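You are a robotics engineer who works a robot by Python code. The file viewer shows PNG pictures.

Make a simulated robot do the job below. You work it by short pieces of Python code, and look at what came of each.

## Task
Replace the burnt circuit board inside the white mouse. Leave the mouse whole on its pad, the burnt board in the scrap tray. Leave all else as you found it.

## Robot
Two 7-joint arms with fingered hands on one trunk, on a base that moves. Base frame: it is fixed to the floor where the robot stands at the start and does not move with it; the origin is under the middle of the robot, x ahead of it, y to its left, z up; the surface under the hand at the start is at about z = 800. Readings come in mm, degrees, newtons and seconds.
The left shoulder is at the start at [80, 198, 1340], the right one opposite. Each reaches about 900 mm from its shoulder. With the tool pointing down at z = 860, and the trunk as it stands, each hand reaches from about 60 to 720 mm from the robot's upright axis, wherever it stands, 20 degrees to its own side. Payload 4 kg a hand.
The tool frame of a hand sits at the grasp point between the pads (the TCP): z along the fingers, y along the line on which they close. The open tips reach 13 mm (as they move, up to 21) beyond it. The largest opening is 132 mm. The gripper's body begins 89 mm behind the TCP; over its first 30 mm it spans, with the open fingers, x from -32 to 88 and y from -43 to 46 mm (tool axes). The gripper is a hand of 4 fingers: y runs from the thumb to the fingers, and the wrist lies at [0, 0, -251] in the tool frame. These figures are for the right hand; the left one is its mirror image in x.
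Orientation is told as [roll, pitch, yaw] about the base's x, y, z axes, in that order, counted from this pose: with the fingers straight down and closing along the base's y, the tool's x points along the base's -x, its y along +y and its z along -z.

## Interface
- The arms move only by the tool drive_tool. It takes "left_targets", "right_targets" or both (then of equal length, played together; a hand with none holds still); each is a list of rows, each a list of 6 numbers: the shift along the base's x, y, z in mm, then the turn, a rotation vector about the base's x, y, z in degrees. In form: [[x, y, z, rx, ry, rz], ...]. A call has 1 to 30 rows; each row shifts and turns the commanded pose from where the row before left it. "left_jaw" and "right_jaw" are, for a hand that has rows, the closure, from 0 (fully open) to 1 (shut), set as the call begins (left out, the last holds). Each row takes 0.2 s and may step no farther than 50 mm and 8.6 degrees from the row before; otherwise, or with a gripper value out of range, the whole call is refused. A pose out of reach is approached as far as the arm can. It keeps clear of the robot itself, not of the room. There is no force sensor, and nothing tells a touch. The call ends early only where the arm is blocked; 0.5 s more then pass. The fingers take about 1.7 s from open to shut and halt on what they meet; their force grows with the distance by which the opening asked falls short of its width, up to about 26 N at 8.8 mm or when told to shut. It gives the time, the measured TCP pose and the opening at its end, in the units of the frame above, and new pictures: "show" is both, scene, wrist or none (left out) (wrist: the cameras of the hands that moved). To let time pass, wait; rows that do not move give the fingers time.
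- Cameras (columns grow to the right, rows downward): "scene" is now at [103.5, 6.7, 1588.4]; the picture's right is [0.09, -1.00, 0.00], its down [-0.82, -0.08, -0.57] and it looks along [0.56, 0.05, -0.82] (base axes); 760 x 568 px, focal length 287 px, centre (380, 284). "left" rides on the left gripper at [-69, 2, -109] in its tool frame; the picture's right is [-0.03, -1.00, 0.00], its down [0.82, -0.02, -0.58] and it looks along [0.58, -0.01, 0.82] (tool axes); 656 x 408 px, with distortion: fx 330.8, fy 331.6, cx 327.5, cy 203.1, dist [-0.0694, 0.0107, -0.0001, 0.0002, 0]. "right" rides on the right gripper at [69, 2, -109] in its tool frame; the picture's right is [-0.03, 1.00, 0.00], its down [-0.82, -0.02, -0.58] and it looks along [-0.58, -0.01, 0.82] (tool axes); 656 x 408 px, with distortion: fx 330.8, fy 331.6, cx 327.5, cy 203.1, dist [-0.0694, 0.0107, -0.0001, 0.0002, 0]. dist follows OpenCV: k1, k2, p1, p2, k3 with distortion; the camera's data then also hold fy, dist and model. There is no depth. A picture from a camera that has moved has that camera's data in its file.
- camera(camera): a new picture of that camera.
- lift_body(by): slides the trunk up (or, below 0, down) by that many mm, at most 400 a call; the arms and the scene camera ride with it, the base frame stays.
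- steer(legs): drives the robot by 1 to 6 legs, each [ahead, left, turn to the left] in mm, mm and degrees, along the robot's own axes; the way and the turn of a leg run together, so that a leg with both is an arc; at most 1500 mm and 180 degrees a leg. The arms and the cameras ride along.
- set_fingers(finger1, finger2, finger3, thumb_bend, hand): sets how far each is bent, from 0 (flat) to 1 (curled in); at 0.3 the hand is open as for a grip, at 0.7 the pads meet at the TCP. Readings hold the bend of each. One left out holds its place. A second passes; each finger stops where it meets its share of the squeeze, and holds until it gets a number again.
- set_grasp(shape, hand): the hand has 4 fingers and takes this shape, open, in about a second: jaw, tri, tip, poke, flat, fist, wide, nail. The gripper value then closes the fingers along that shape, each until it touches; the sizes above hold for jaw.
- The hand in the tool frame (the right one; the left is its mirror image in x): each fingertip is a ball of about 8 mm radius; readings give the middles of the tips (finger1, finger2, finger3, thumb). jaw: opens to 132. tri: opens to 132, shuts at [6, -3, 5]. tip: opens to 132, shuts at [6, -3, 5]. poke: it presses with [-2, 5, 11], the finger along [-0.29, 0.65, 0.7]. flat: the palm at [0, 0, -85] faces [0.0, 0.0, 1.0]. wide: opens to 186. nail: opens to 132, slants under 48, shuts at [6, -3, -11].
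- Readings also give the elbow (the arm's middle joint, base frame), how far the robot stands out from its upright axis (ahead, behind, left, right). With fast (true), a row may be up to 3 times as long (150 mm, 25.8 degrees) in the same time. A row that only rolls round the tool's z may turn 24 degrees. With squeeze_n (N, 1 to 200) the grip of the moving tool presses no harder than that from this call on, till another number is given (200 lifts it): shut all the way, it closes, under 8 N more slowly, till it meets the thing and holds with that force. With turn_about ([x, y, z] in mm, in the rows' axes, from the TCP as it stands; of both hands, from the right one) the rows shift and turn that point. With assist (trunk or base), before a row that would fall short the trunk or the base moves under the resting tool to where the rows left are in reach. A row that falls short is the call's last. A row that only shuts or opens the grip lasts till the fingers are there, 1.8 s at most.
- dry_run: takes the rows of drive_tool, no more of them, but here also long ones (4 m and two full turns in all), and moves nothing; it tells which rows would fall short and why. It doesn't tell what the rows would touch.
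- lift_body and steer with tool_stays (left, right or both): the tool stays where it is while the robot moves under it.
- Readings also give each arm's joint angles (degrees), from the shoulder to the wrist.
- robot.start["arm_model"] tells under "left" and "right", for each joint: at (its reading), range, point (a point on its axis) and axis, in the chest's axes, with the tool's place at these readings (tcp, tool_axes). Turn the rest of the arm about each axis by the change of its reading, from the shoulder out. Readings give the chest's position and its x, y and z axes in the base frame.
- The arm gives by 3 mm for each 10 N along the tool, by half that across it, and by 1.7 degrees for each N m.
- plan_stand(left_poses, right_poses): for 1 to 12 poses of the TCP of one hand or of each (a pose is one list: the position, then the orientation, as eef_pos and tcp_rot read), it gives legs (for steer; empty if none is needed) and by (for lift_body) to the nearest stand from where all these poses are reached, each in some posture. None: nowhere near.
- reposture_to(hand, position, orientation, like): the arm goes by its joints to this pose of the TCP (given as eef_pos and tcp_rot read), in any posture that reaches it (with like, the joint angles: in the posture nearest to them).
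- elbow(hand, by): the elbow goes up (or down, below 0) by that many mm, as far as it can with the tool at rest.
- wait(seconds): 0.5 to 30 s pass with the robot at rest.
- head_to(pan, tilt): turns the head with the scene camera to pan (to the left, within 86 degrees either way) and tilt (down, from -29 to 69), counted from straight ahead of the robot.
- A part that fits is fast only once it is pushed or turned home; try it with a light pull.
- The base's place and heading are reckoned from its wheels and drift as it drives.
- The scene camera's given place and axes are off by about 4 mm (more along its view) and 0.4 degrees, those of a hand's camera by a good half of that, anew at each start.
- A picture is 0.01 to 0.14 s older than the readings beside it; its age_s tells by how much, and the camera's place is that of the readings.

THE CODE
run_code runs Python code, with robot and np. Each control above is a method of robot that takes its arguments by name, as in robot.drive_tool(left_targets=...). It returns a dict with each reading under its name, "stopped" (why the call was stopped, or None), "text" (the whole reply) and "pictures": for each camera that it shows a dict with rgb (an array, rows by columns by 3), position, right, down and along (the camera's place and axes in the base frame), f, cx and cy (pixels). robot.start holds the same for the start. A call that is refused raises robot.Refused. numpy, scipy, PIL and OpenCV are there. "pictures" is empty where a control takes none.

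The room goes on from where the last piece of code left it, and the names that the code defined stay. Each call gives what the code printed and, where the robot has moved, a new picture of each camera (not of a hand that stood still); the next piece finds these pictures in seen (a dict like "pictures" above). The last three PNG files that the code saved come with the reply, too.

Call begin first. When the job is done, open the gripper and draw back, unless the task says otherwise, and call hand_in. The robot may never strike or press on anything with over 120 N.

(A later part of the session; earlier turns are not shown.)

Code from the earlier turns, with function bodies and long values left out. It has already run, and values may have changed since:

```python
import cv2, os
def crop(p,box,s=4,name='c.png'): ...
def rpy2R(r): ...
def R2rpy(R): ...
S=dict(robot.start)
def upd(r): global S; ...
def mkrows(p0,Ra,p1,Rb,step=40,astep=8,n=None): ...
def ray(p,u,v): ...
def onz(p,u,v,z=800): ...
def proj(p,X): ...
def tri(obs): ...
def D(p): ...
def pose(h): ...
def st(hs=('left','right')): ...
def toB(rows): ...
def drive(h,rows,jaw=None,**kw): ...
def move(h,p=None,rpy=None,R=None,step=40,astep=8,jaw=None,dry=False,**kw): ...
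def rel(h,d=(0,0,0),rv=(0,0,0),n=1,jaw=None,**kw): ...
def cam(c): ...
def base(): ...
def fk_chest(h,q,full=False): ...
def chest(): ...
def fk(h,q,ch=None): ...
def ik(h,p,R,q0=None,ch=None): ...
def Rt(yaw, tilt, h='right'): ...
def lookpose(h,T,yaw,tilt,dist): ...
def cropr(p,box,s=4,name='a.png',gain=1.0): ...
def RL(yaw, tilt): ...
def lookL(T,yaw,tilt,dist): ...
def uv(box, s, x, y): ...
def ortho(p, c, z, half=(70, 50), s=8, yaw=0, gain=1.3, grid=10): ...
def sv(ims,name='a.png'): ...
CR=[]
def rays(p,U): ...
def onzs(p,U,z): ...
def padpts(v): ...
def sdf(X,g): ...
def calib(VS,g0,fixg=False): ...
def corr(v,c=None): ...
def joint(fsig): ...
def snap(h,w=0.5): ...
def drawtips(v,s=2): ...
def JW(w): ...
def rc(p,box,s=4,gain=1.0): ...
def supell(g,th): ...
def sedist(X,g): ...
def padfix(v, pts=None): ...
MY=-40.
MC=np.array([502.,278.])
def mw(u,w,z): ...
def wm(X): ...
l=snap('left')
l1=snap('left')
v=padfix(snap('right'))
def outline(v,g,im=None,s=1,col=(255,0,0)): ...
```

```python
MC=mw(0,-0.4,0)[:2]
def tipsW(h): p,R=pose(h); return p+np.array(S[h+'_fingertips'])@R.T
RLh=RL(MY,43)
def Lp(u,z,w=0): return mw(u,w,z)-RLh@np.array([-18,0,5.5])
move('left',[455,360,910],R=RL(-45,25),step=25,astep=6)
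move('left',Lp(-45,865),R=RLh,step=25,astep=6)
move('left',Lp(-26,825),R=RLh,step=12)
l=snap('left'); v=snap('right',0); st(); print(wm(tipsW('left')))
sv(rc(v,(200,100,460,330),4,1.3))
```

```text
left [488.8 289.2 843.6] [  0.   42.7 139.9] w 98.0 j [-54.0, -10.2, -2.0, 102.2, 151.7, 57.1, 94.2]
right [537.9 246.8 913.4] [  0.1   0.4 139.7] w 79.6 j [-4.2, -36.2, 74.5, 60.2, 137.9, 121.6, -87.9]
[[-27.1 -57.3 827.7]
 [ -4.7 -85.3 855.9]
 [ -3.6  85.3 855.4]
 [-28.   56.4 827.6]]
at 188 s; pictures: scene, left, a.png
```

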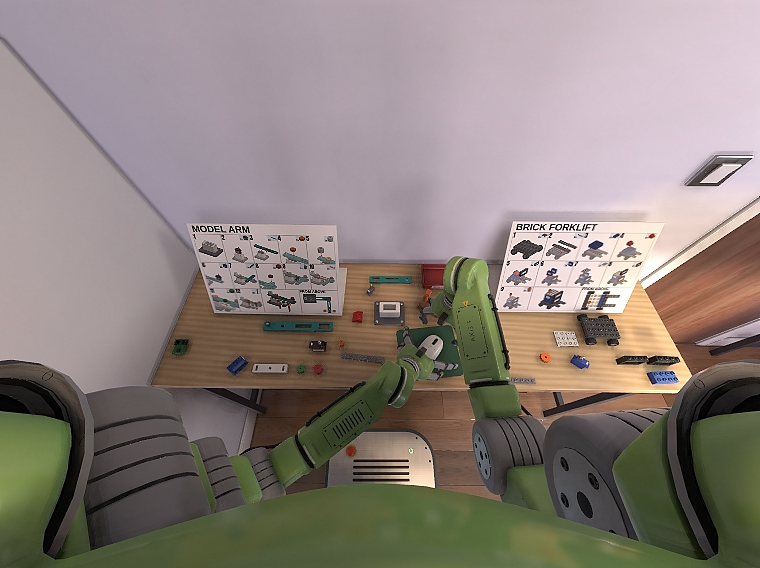

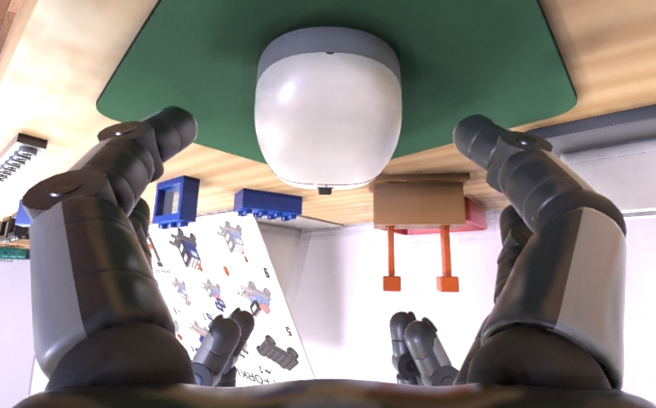

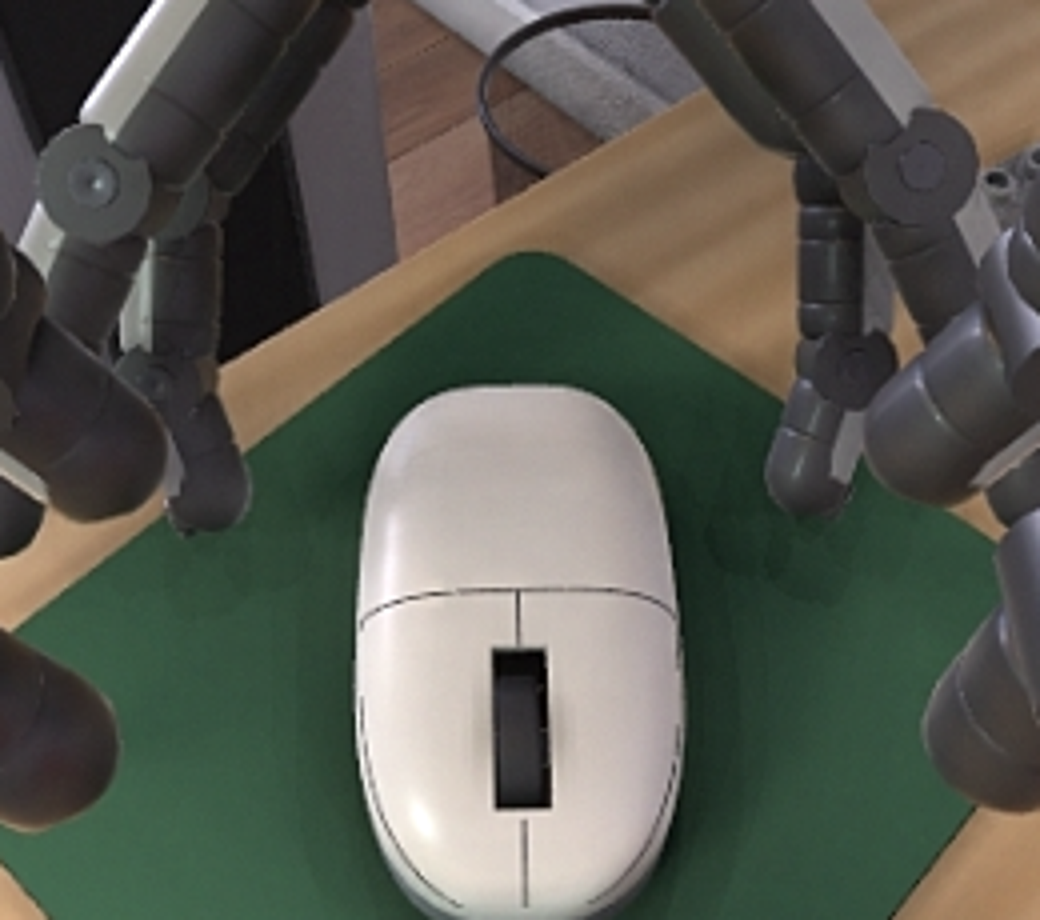

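```python
upd(robot.set_fingers(finger1=0.48,thumb_bend=0.48,hand='left')); upd(robot.wait(seconds=0.5))
rel('left',mw(2,0,0)-mw(0,0,12),n=3); upd(robot.wait(seconds=0.5)); print(wm(tipsW('left'))[[0,3]],S['left_fingertips'])
for i in range(4):
    rel('left',[0,0,-1.5]); l=snap('left'); print(pose('left')[0],l['position'],wm(tipsW('left'))[[0,3]].tolist())
v=snap('right',0)
sv(rc(l,(160,20,500,200),4))
```

```text
[[-23.4 -44.5 815.9]
 [-23.9  41.1 816.1]] [[-17.4, 44.7, 4.9], [17.7, 85.7, -0.4], [17.9, -84.9, 0.5], [-17.7, -40.9, 4.3]]
[491.3 286.2 828.1] [395.3 364.1 866. ] [[-23.02399599496932, -44.875565001470314, 812.6989402280608], [-23.501965111775018, 40.72539958927899, 812.9364410841904]]
[490.8 286.6 828.4] [394.1 364.6 864.3] [[-24.312266678825942, -44.9196198185397, 813.8467948670491], [-24.240555593407, 40.67963267553035, 813.1664787811981]]
[491.9 285.4 827.7] [395.7 363.6 862.9] [[-23.180148974782963, -46.1699657015527, 812.8039185440603], [-24.607730193545002, 37.53741493789629, 813.4174642605602]]
[491.1 284.4 827.9] [396.4 362.9 863.9] [[-23.049693345292425, -46.88612296503159, 813.0832203743364], [-24.508676216386682, 36.22714955579414, 813.4227787063136]]
at 196 s; pictures: scene, left, a.png
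```

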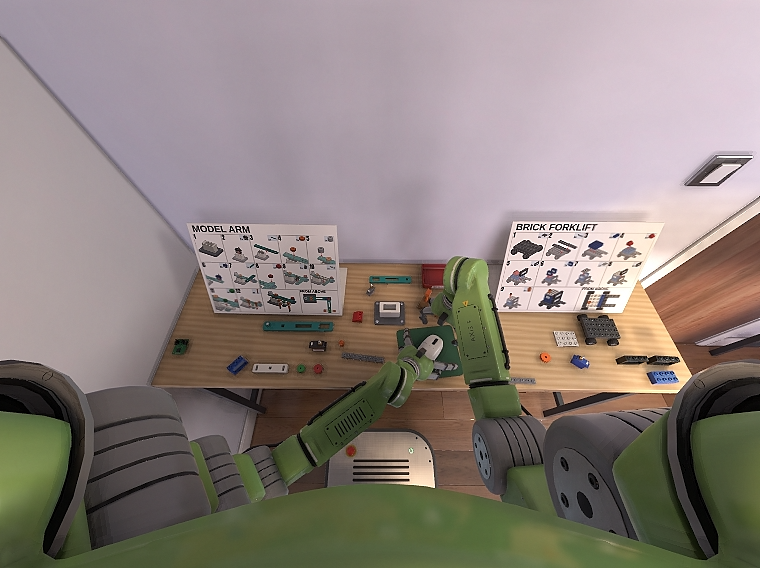

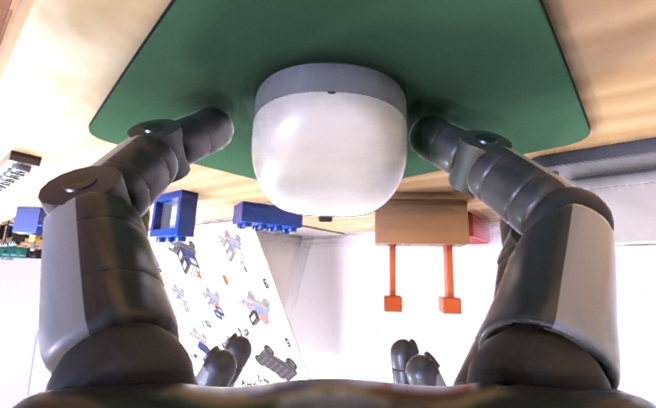

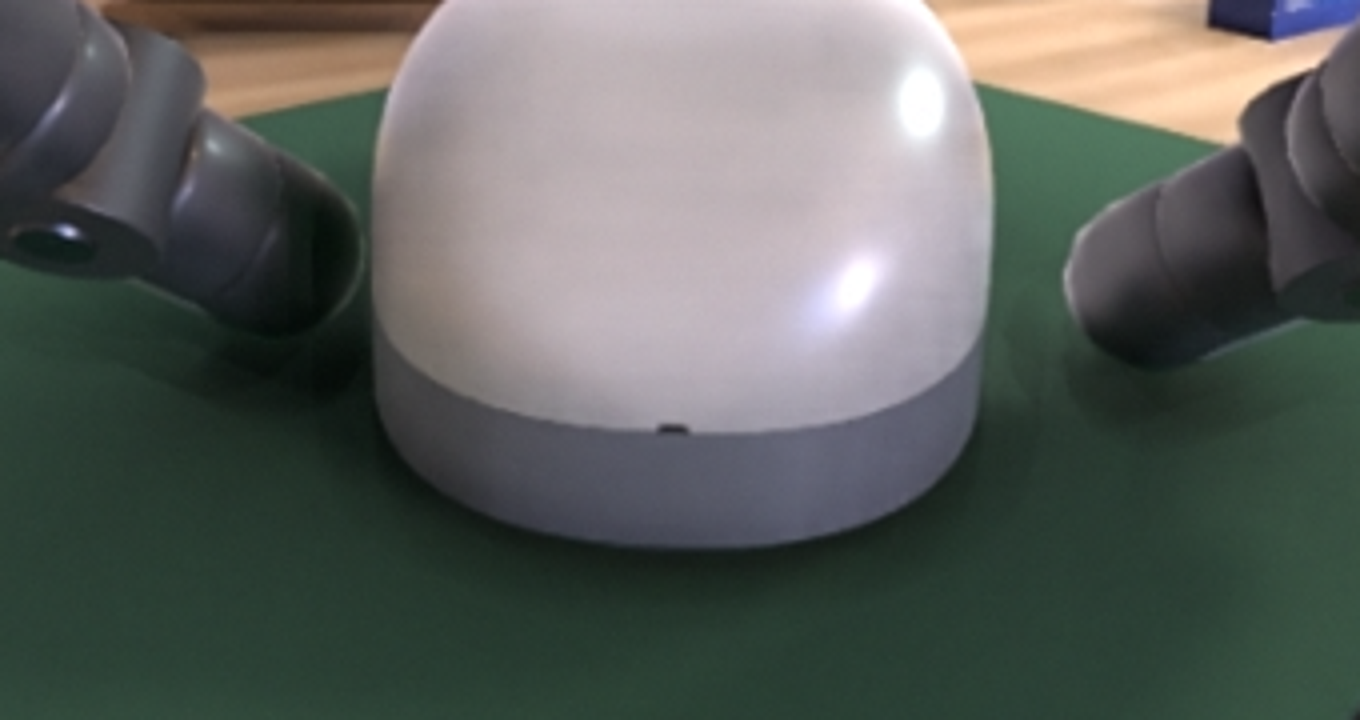

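```python
lf=padfix(l); print(lf['fix'])
im=drawtips(l,4)
for z,col in ((813,(255,0,0)),(804.3,(0,255,255))):
    im=outline(l,np.r_[MC,MY,53.5,29,2.79,z],im,4,col)
for w in (-47,36):
    for z in (800,802,804,806):
        U=(proj(l,mw(-24,w,z))[0]+0.5)*4; cv2.circle(im,(int(U[0]),int(U[1])),2,(255,255,255),-1)
sv(im[150:750,500:2100][::-1,::-1].copy())
rel('left',[0,0,5],n=2); l=snap('left'); print(wm(tipsW('left'))[[0,3]]); st('left')
a,b,pts=fk('left',S['left_joint angles']); print(pts, S['left_elbow'])
s=cam('scene'); crop(s,(280,300,480,460),5,'b.png')
```

```text
[-1.6  0.9 -1.5 -0.2 -0.   0. ]
[[-23.5 -44.2 812.6]
 [-25.4  39.1 814.4]]
left [492.3 287.  828.3] [ -0.1  42.9 140. ] w 67.8 j [-54.0, -9.0, -3.0, 99.3, 152.0, 53.9, 96.0]
[[ 199.3  620.6 1501.7]
 [ 199.3  620.6 1401.6]
 [ 184.   642.1 1235.7]
 [ 184.1  641.8 1064. ]
 [ 239.8  563.9 1023.4]
 [ 360.2  395.2 1013.5]
 [ 396.7  364.7  962.2]] [425.7, 515.0, 1060.7]
at 197 s; pictures: scene, a.png, b.png
```

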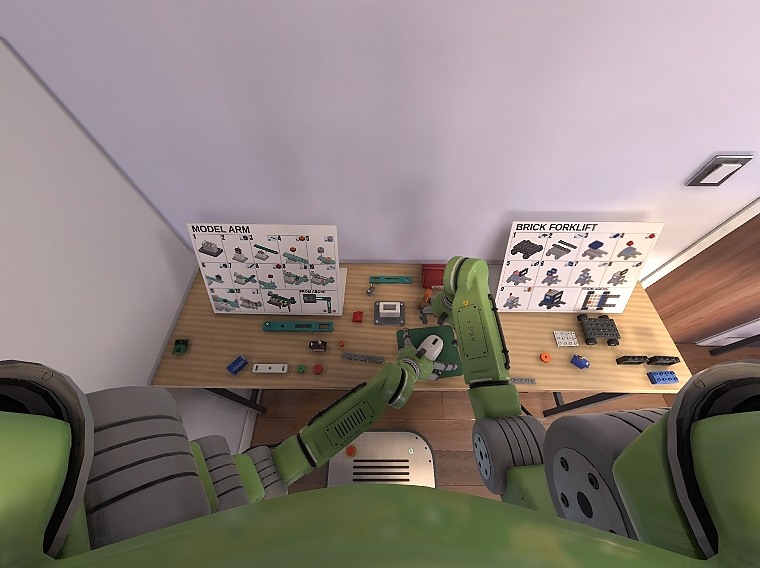

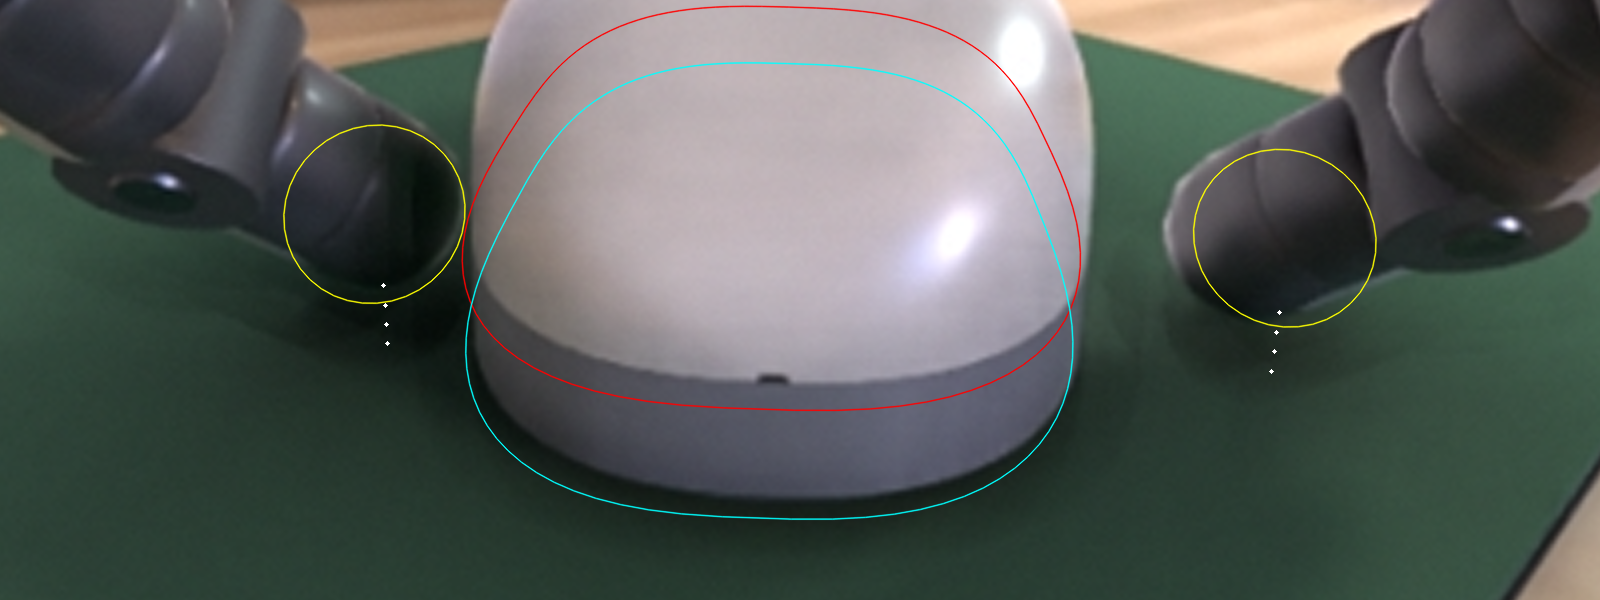

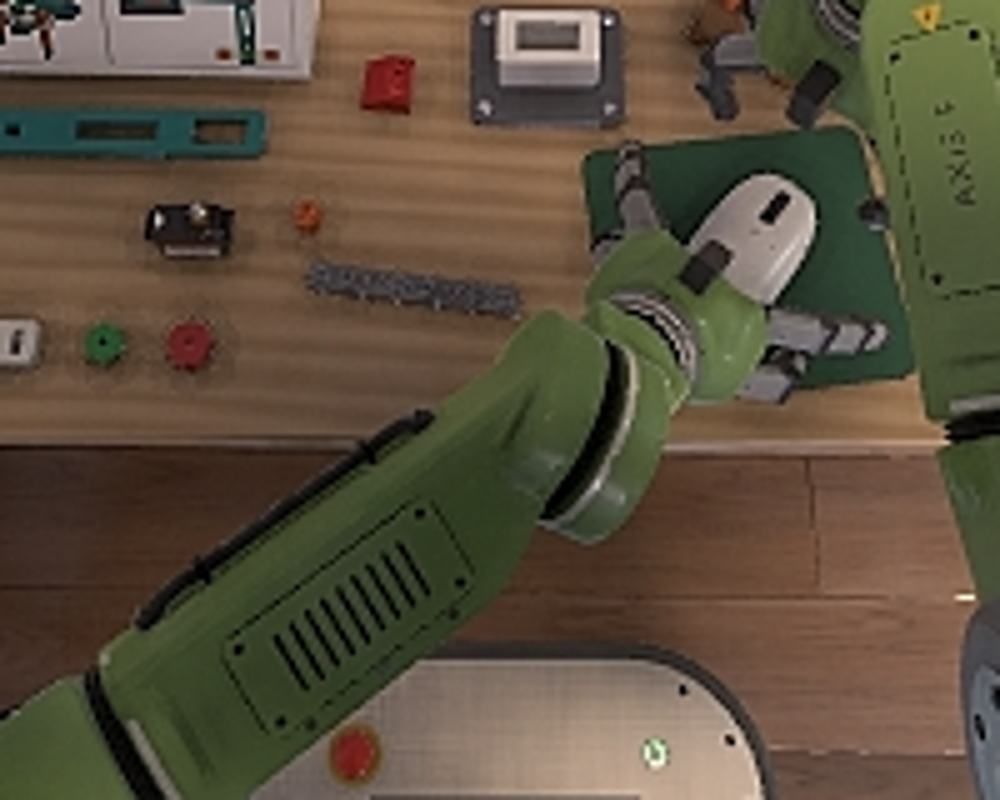

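```python
rel('left',[0,0,1.5])
upd(robot.set_fingers(finger1=0.46,thumb_bend=0.46,finger2=0.1,finger3=0.1,hand='left'))
move('right',mw(11,0,880),[0,0,MY+180],jaw=JW(72),step=15)
move('right',mw(11,0,845),[0,0,MY+180],step=10)
v=snap('right'); l=snap('left',0); print(wm(tipsW('left')),wm(tipsW('right')))
```

```text
[[-22.6 -47.3 812.7]
 [ -3.  -93.4 844.1]
 [ -3.4  94.4 845.5]
 [-23.2  42.4 814.1]] [[ 28.8 -45.2 841.5]
 [ -7.5 -44.9 841.1]
 [ -7.3  42.3 840.2]
 [ 29.8  43.8 841. ]]
at 201 s; pictures: scene, right, left
```

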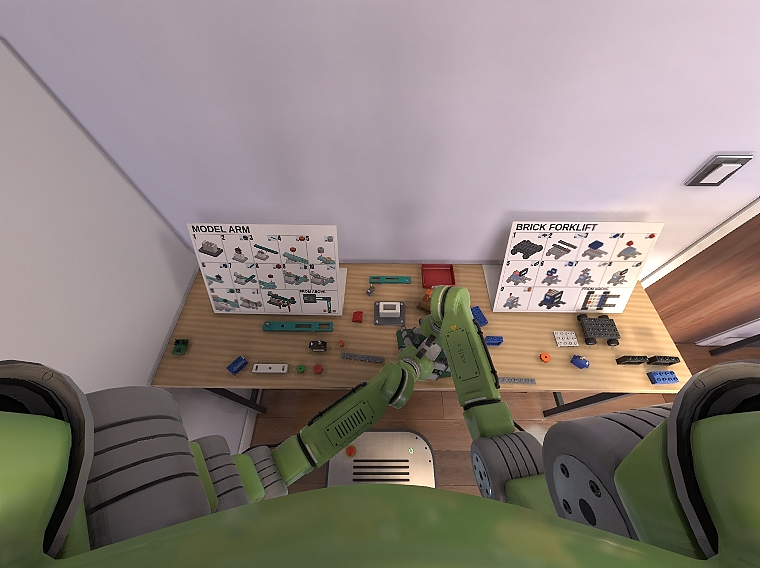

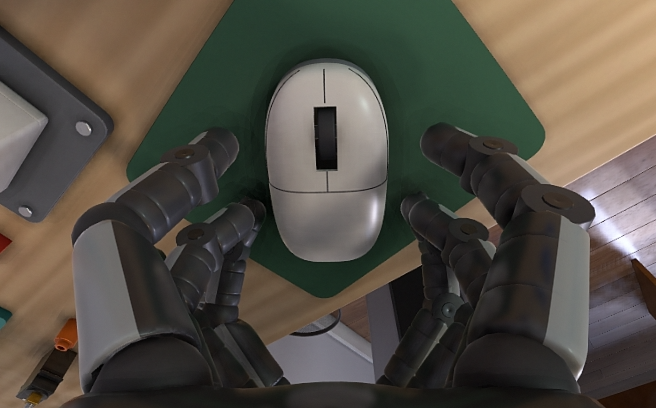

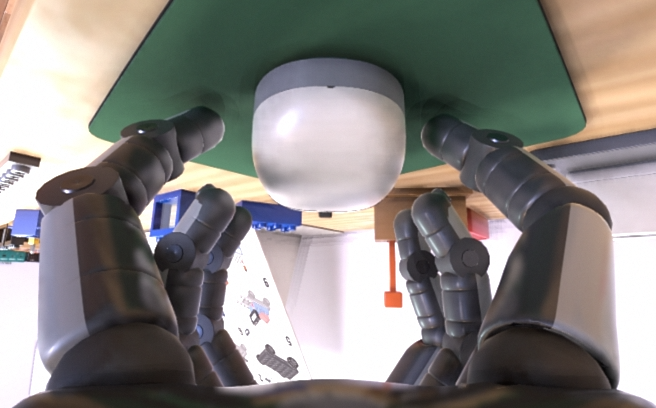

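```python
def dm(u,w,z): return mw(u,w,z)-mw(0,0,0)
rel('left',dm(-3,1,0.7))
rel('right',dm(1,0.5,-21),n=4); upd(robot.wait(seconds=0.5)); print(wm(tipsW('right')))
rel('right',jaw=1,squeeze_n=8); upd(robot.wait(seconds=0.7)); rel('right',jaw=1,squeeze_n=24); upd(robot.wait(seconds=0.5))
print(wm(tipsW('right')),S['right_gripper_width'])
Vsh0=snap('right',0); Lsh0=snap('left',0)
rel('right',[0,0,5.5],n=3)
v=snap('right'); l=snap('left',0); print(wm(tipsW('left')),wm(tipsW('right')))
sv(rc(l,(160,20,500,240),4))
```

```text
[[ 29.7 -45.  820.8]
 [ -6.6 -44.7 820.4]
 [ -6.4  42.5 819.5]
 [ 30.7  44.  820.3]]
[[ 30.  -33.4 820.2]
 [ -6.9 -34.5 820. ]
 [ -6.8  33.1 820.3]
 [ 30.4  30.6 821. ]] 49.0
[[-25.5 -46.9 814.6]
 [ -5.9 -93.1 846. ]
 [ -6.3  94.7 847.4]
 [-26.1  42.8 816. ]] [[ 30.9 -34.4 825. ]
 [ -6.  -35.5 824.8]
 [ -6.   32.1 825.1]
 [ 31.2  29.6 825.8]]
at 208 s; pictures: scene, right, a.png
```

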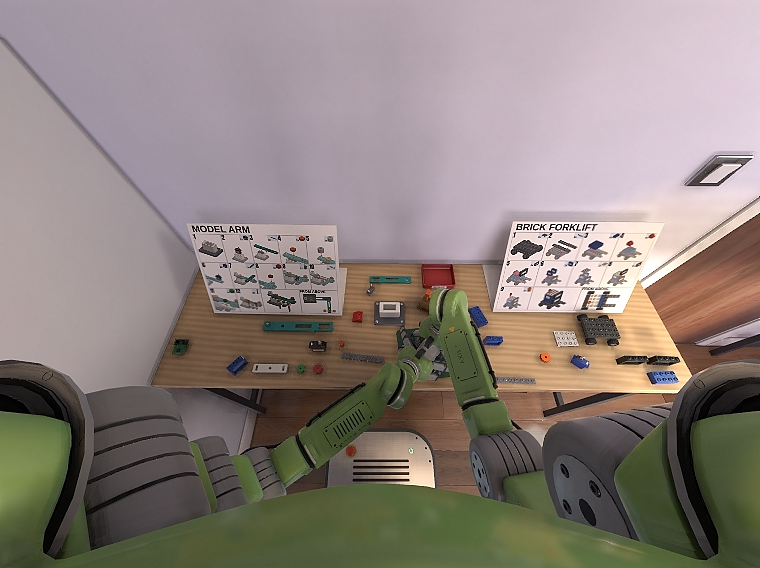

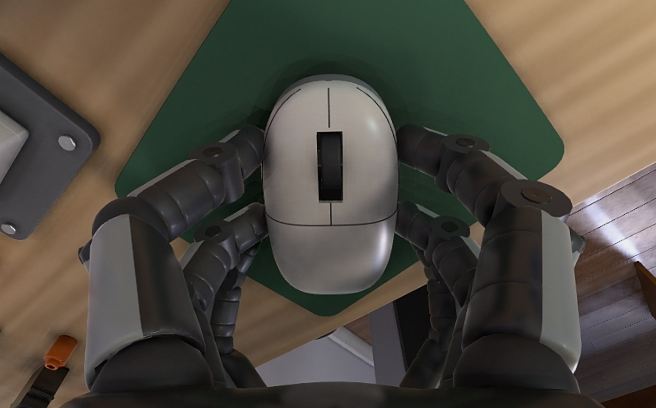

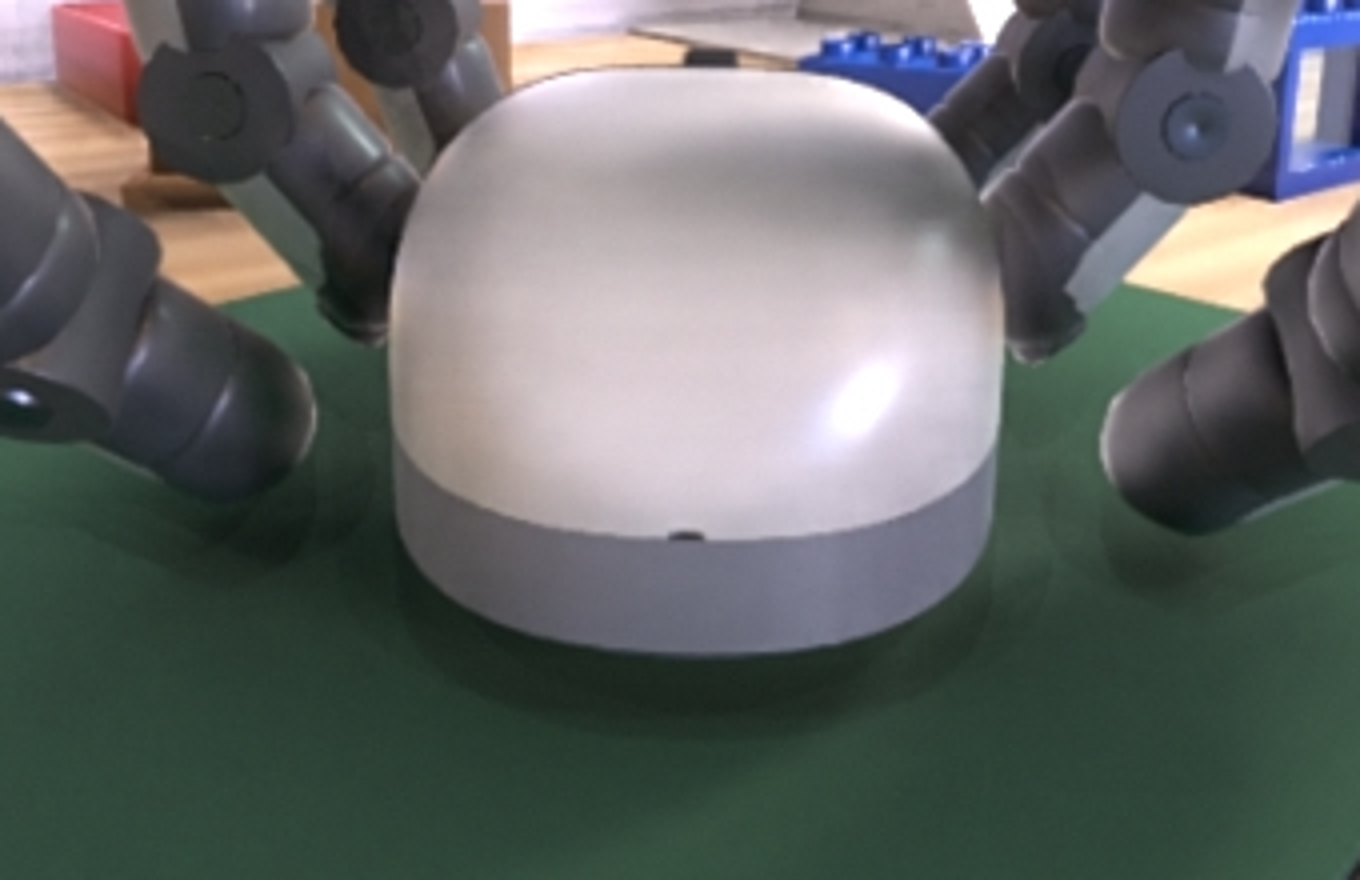

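```python
rel('left',dm(0,0.8,-1.2),squeeze_n=200)
upd(robot.set_fingers(finger1=0.72,thumb_bend=0.72,hand='left')); upd(robot.wait(seconds=1))
l=snap('left',0); print(wm(tipsW('left')),S['left_bend'],S['left_gripper_width']); st()
sv(rc(l,(160,20,500,240),4))
```

```text
[[-25.9 -38.  812.3]
 [ -7.5 -88.  845.2]
 [ -8.2  99.8 846.6]
 [-25.3  27.5 812. ]] [0.48, 0.1, 0.1, 0.39] 50.8
left [491.3 293.2 830.2] [ -0.2  42.9 140.1] w 50.8 j [-53.4, -9.9, -2.8, 100.3, 152.4, 54.1, 95.2]
right [508.3 268.2 830.5] [  0.3  -0.2 140.1] w 48.4 j [-8.2, -34.4, 61.2, 61.1, 145.9, 106.8, -76.3]
at 211 s; pictures: scene, left, a.png
```

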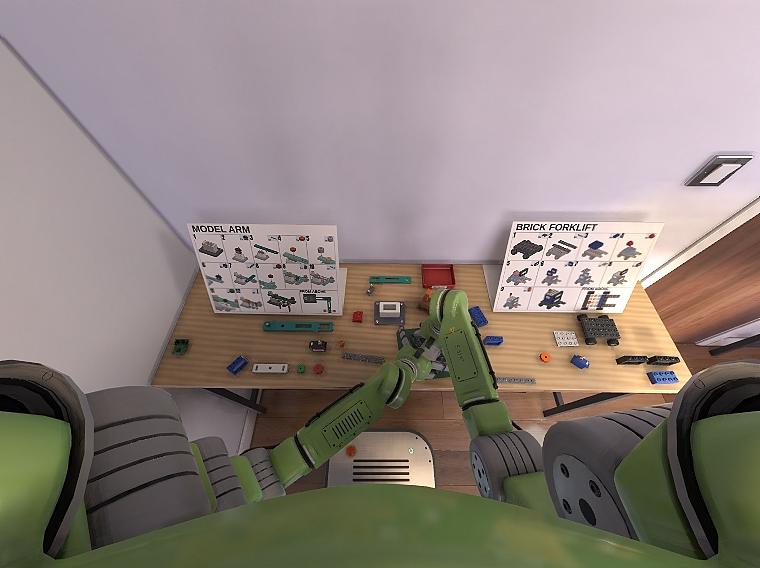

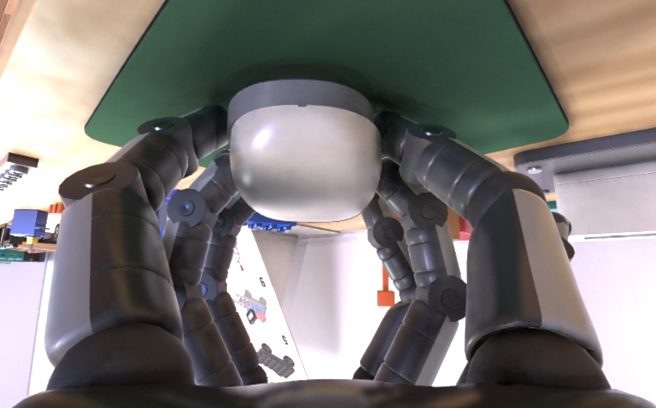

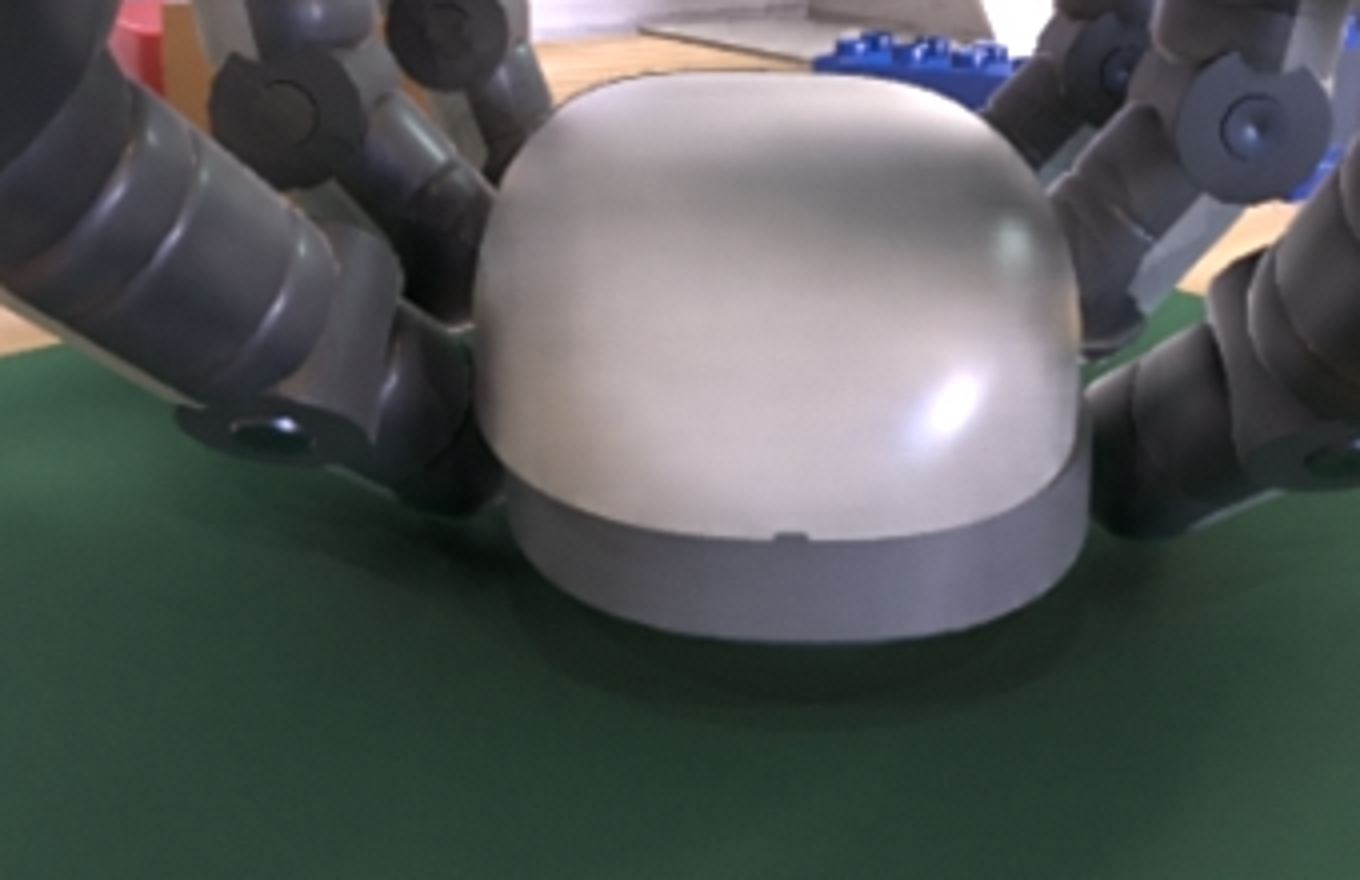

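```python
v=snap('right'); sv([rc(Vsh0,(230,50,430,310),3,1.5),rc(v,(230,50,430,310),3,1.5)])
print(wm(tipsW('right')),S['right_bend'])
```

```text
[[ 29.8 -36.1 825.6]
 [ -6.7 -38.6 824.5]
 [ -6.8  28.3 825.2]
 [ 29.   27.5 825.8]] [0.55, 0.54, 0.56, 0.56]
at 212 s; pictures: scene, a.png
```

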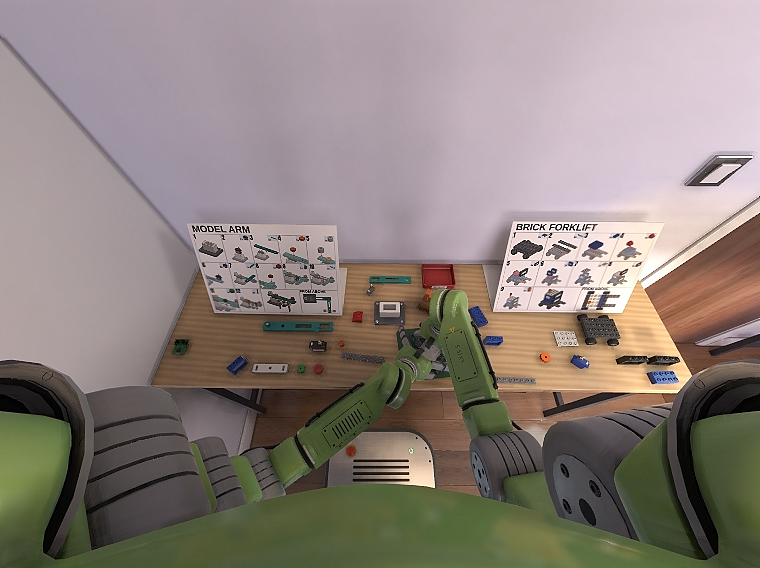

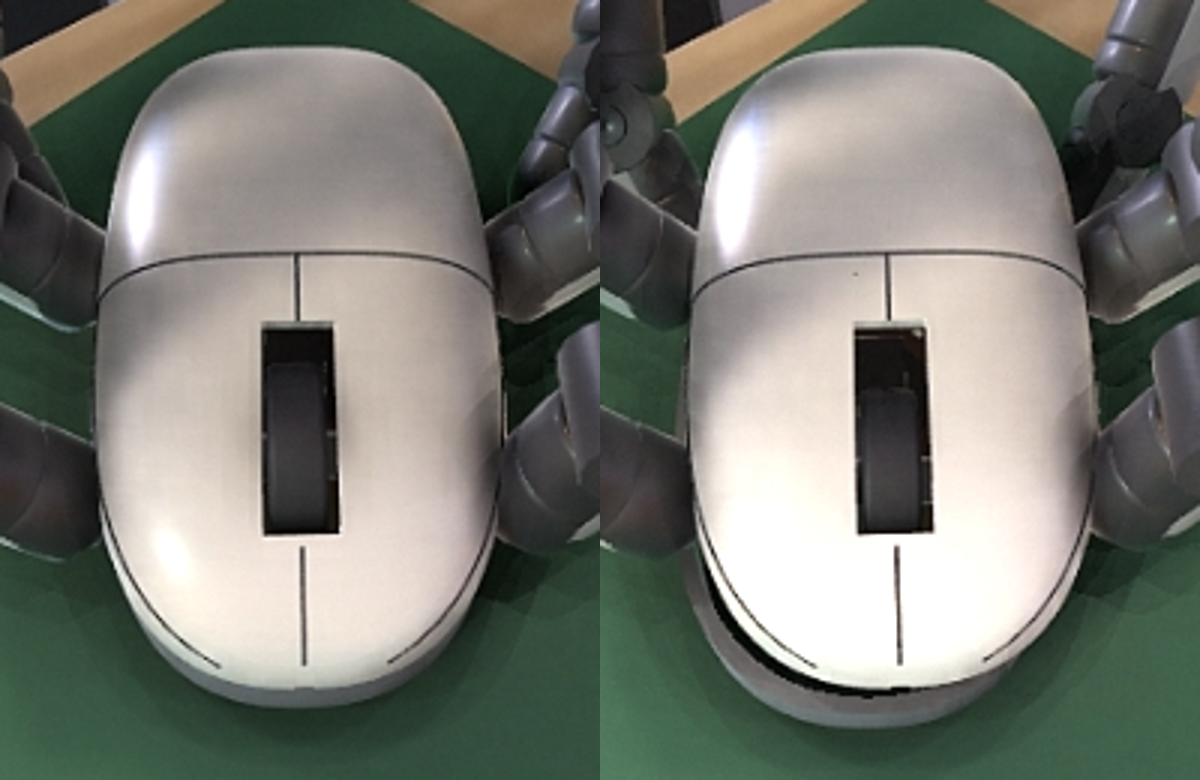

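```python
rel('right',dm(0,-0.5,6),n=4); l1=snap('left'); v1=snap('right',0); print(wm(tipsW('left'))[[0,3]]); st()
sv([rc(l1,(180,40,440,300),3,1.2),rc(v1,(230,50,430,310),3,1.5)])
```

```text
[[-23.2 -44.6 813.6]
 [-23.   20.1 813.2]]
left [491.4 290.2 830.8] [  0.   42.9 140. ] w 50.7 j [-53.6, -9.8, -2.8, 100.2, 152.4, 54.0, 95.4]
right [510.3 269.5 836.7] [  0.   -0.2 139.8] w 48.7 j [-8.2, -34.9, 62.1, 61.6, 145.5, 108.0, -76.6]
at 213 s; pictures: scene, right, a.png
```

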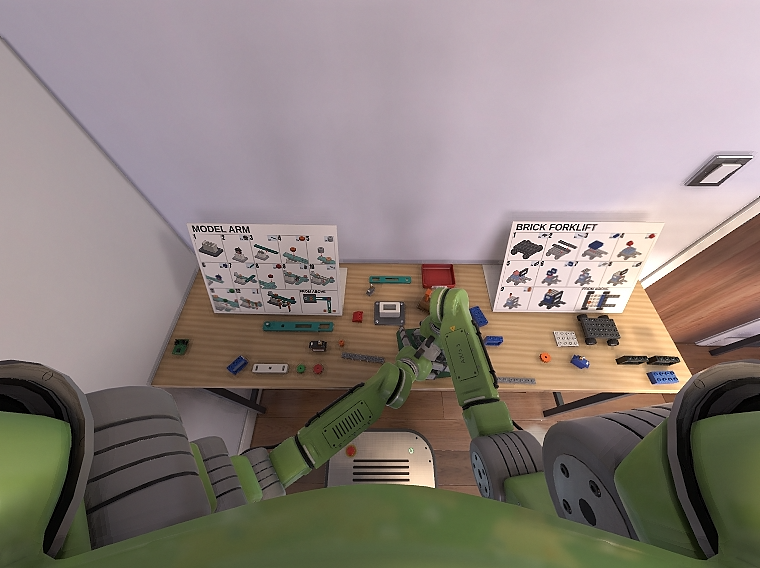

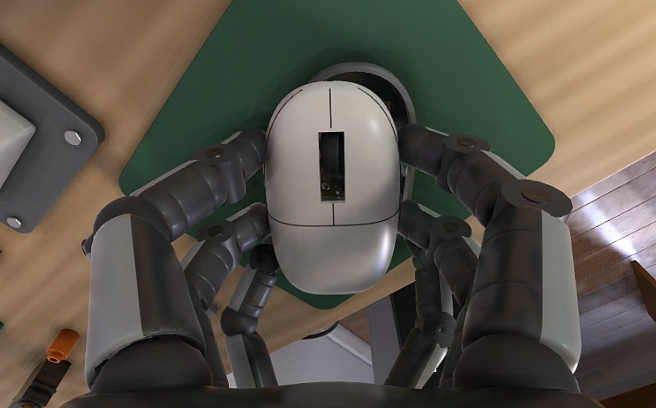

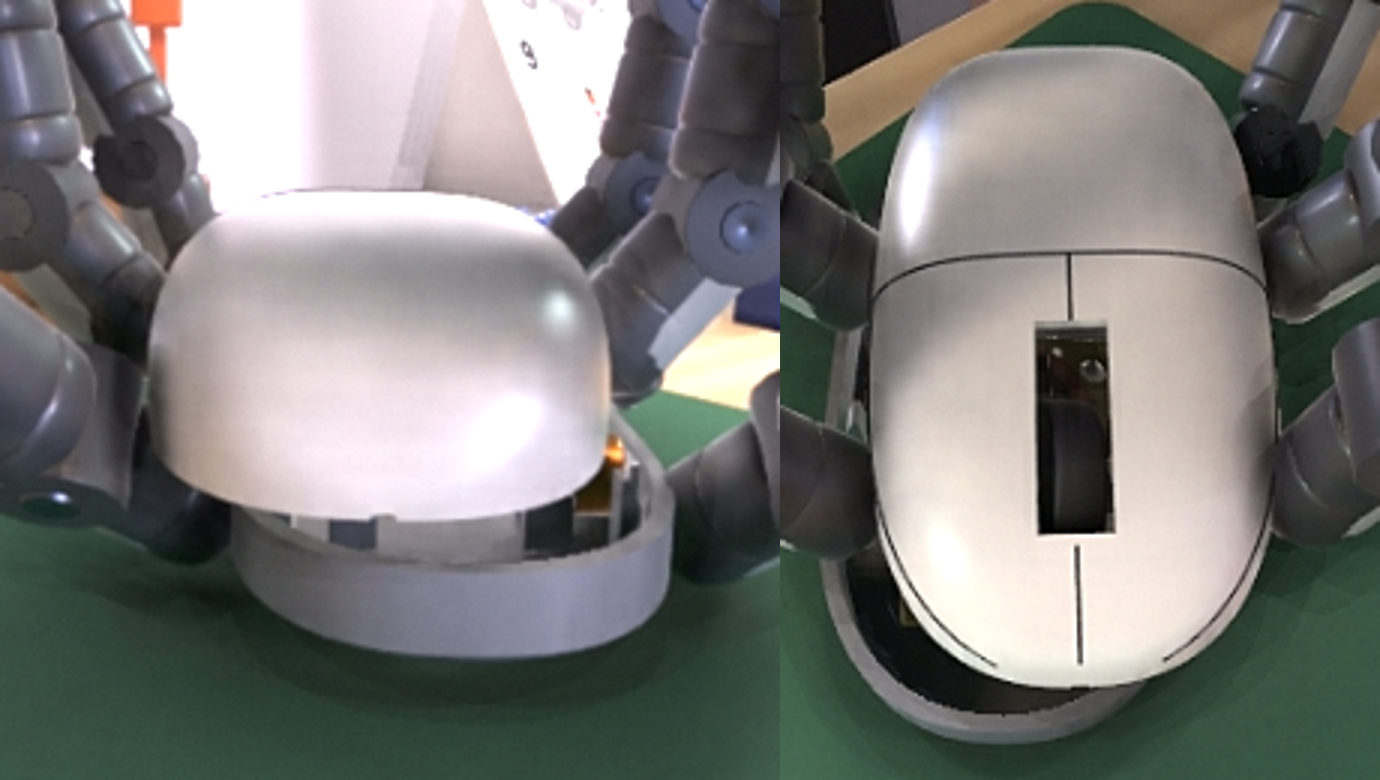

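```python
rel('right',dm(0,-2,12),n=5); rel('right',dm(0,0,23),n=4); l1=snap('left'); print(wm(tipsW('left'))[[0,3]]); st()
sv(rc(l1,(160,40,440,300),4,1.2))
```

```text
[[-22.3 -48.8 812.3]
 [-22.8  17.3 813.2]]
left [490.6 288.3 830.4] [  0.1  42.9 140. ] w 50.8 j [-53.7, -9.8, -2.8, 100.1, 152.4, 53.9, 95.5]
right [508.7 269.  871.9] [ -0.1  -0.1 139.8] w 48.7 j [-8.0, -38.3, 67.7, 64.3, 142.1, 114.8, -80.2]
at 216 s; pictures: scene, right, a.png
```

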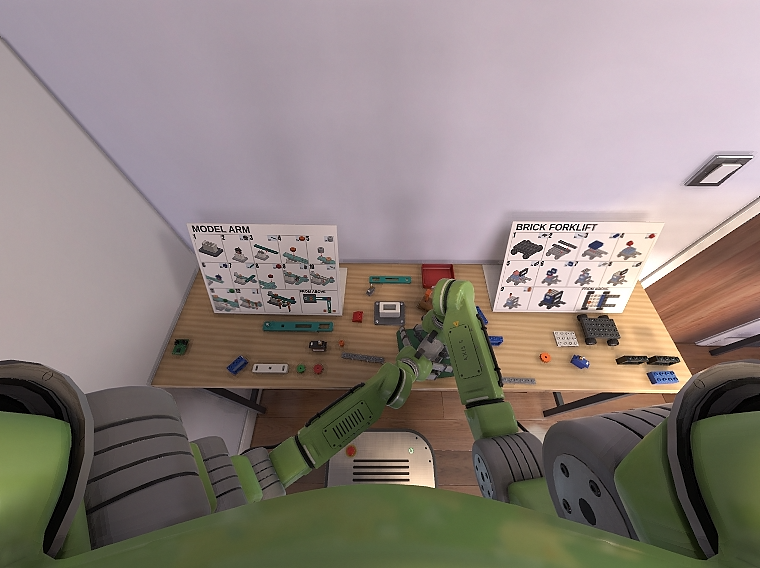

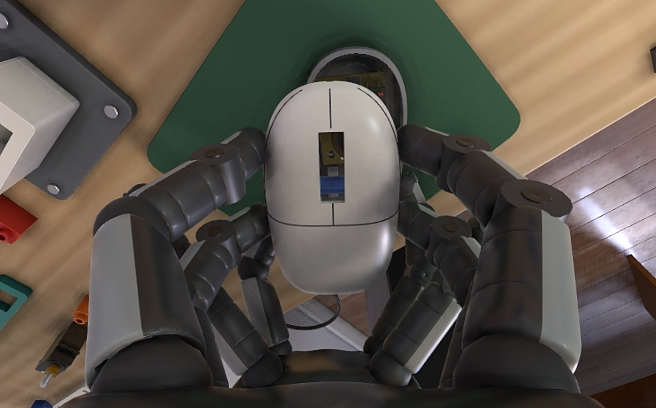

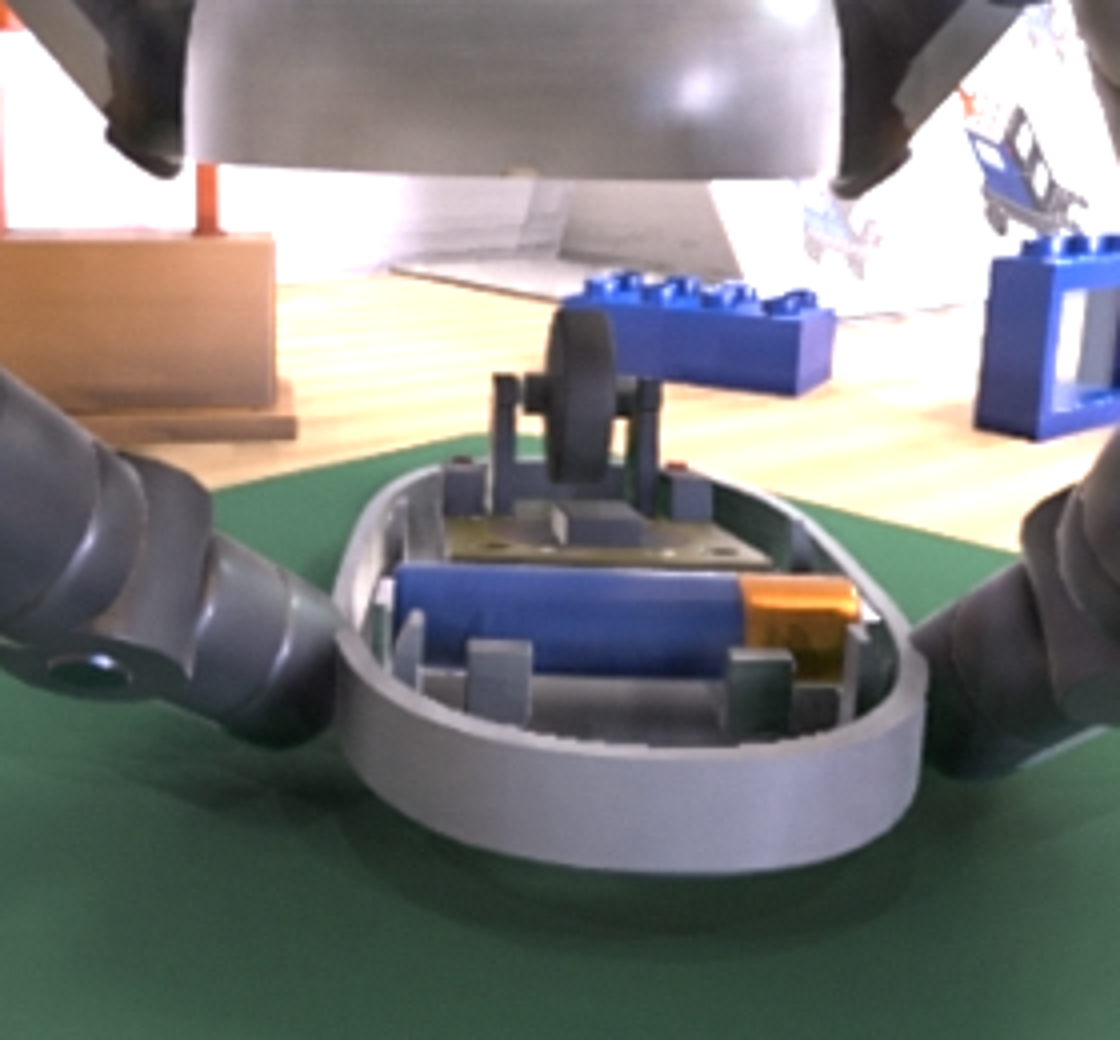

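```python
rel('right',dm(25,0,25),n=3)
move('right',[520,170,925],[0,0,150],step=20)
s=cam('scene')
a=ortho(corr(CR[7]),(560,200),802,half=(170,220),s=2,grid=20)
sv(ortho(s,(580,150),800,half=(230,330),s=2,grid=50,gain=1.1),'a.png')
l=snap('left'); sv(rc(l,(160,40,440,240),4,1.2),'b.png')
```

```text
at 220 s; pictures: scene, right, a.png, b.png
```

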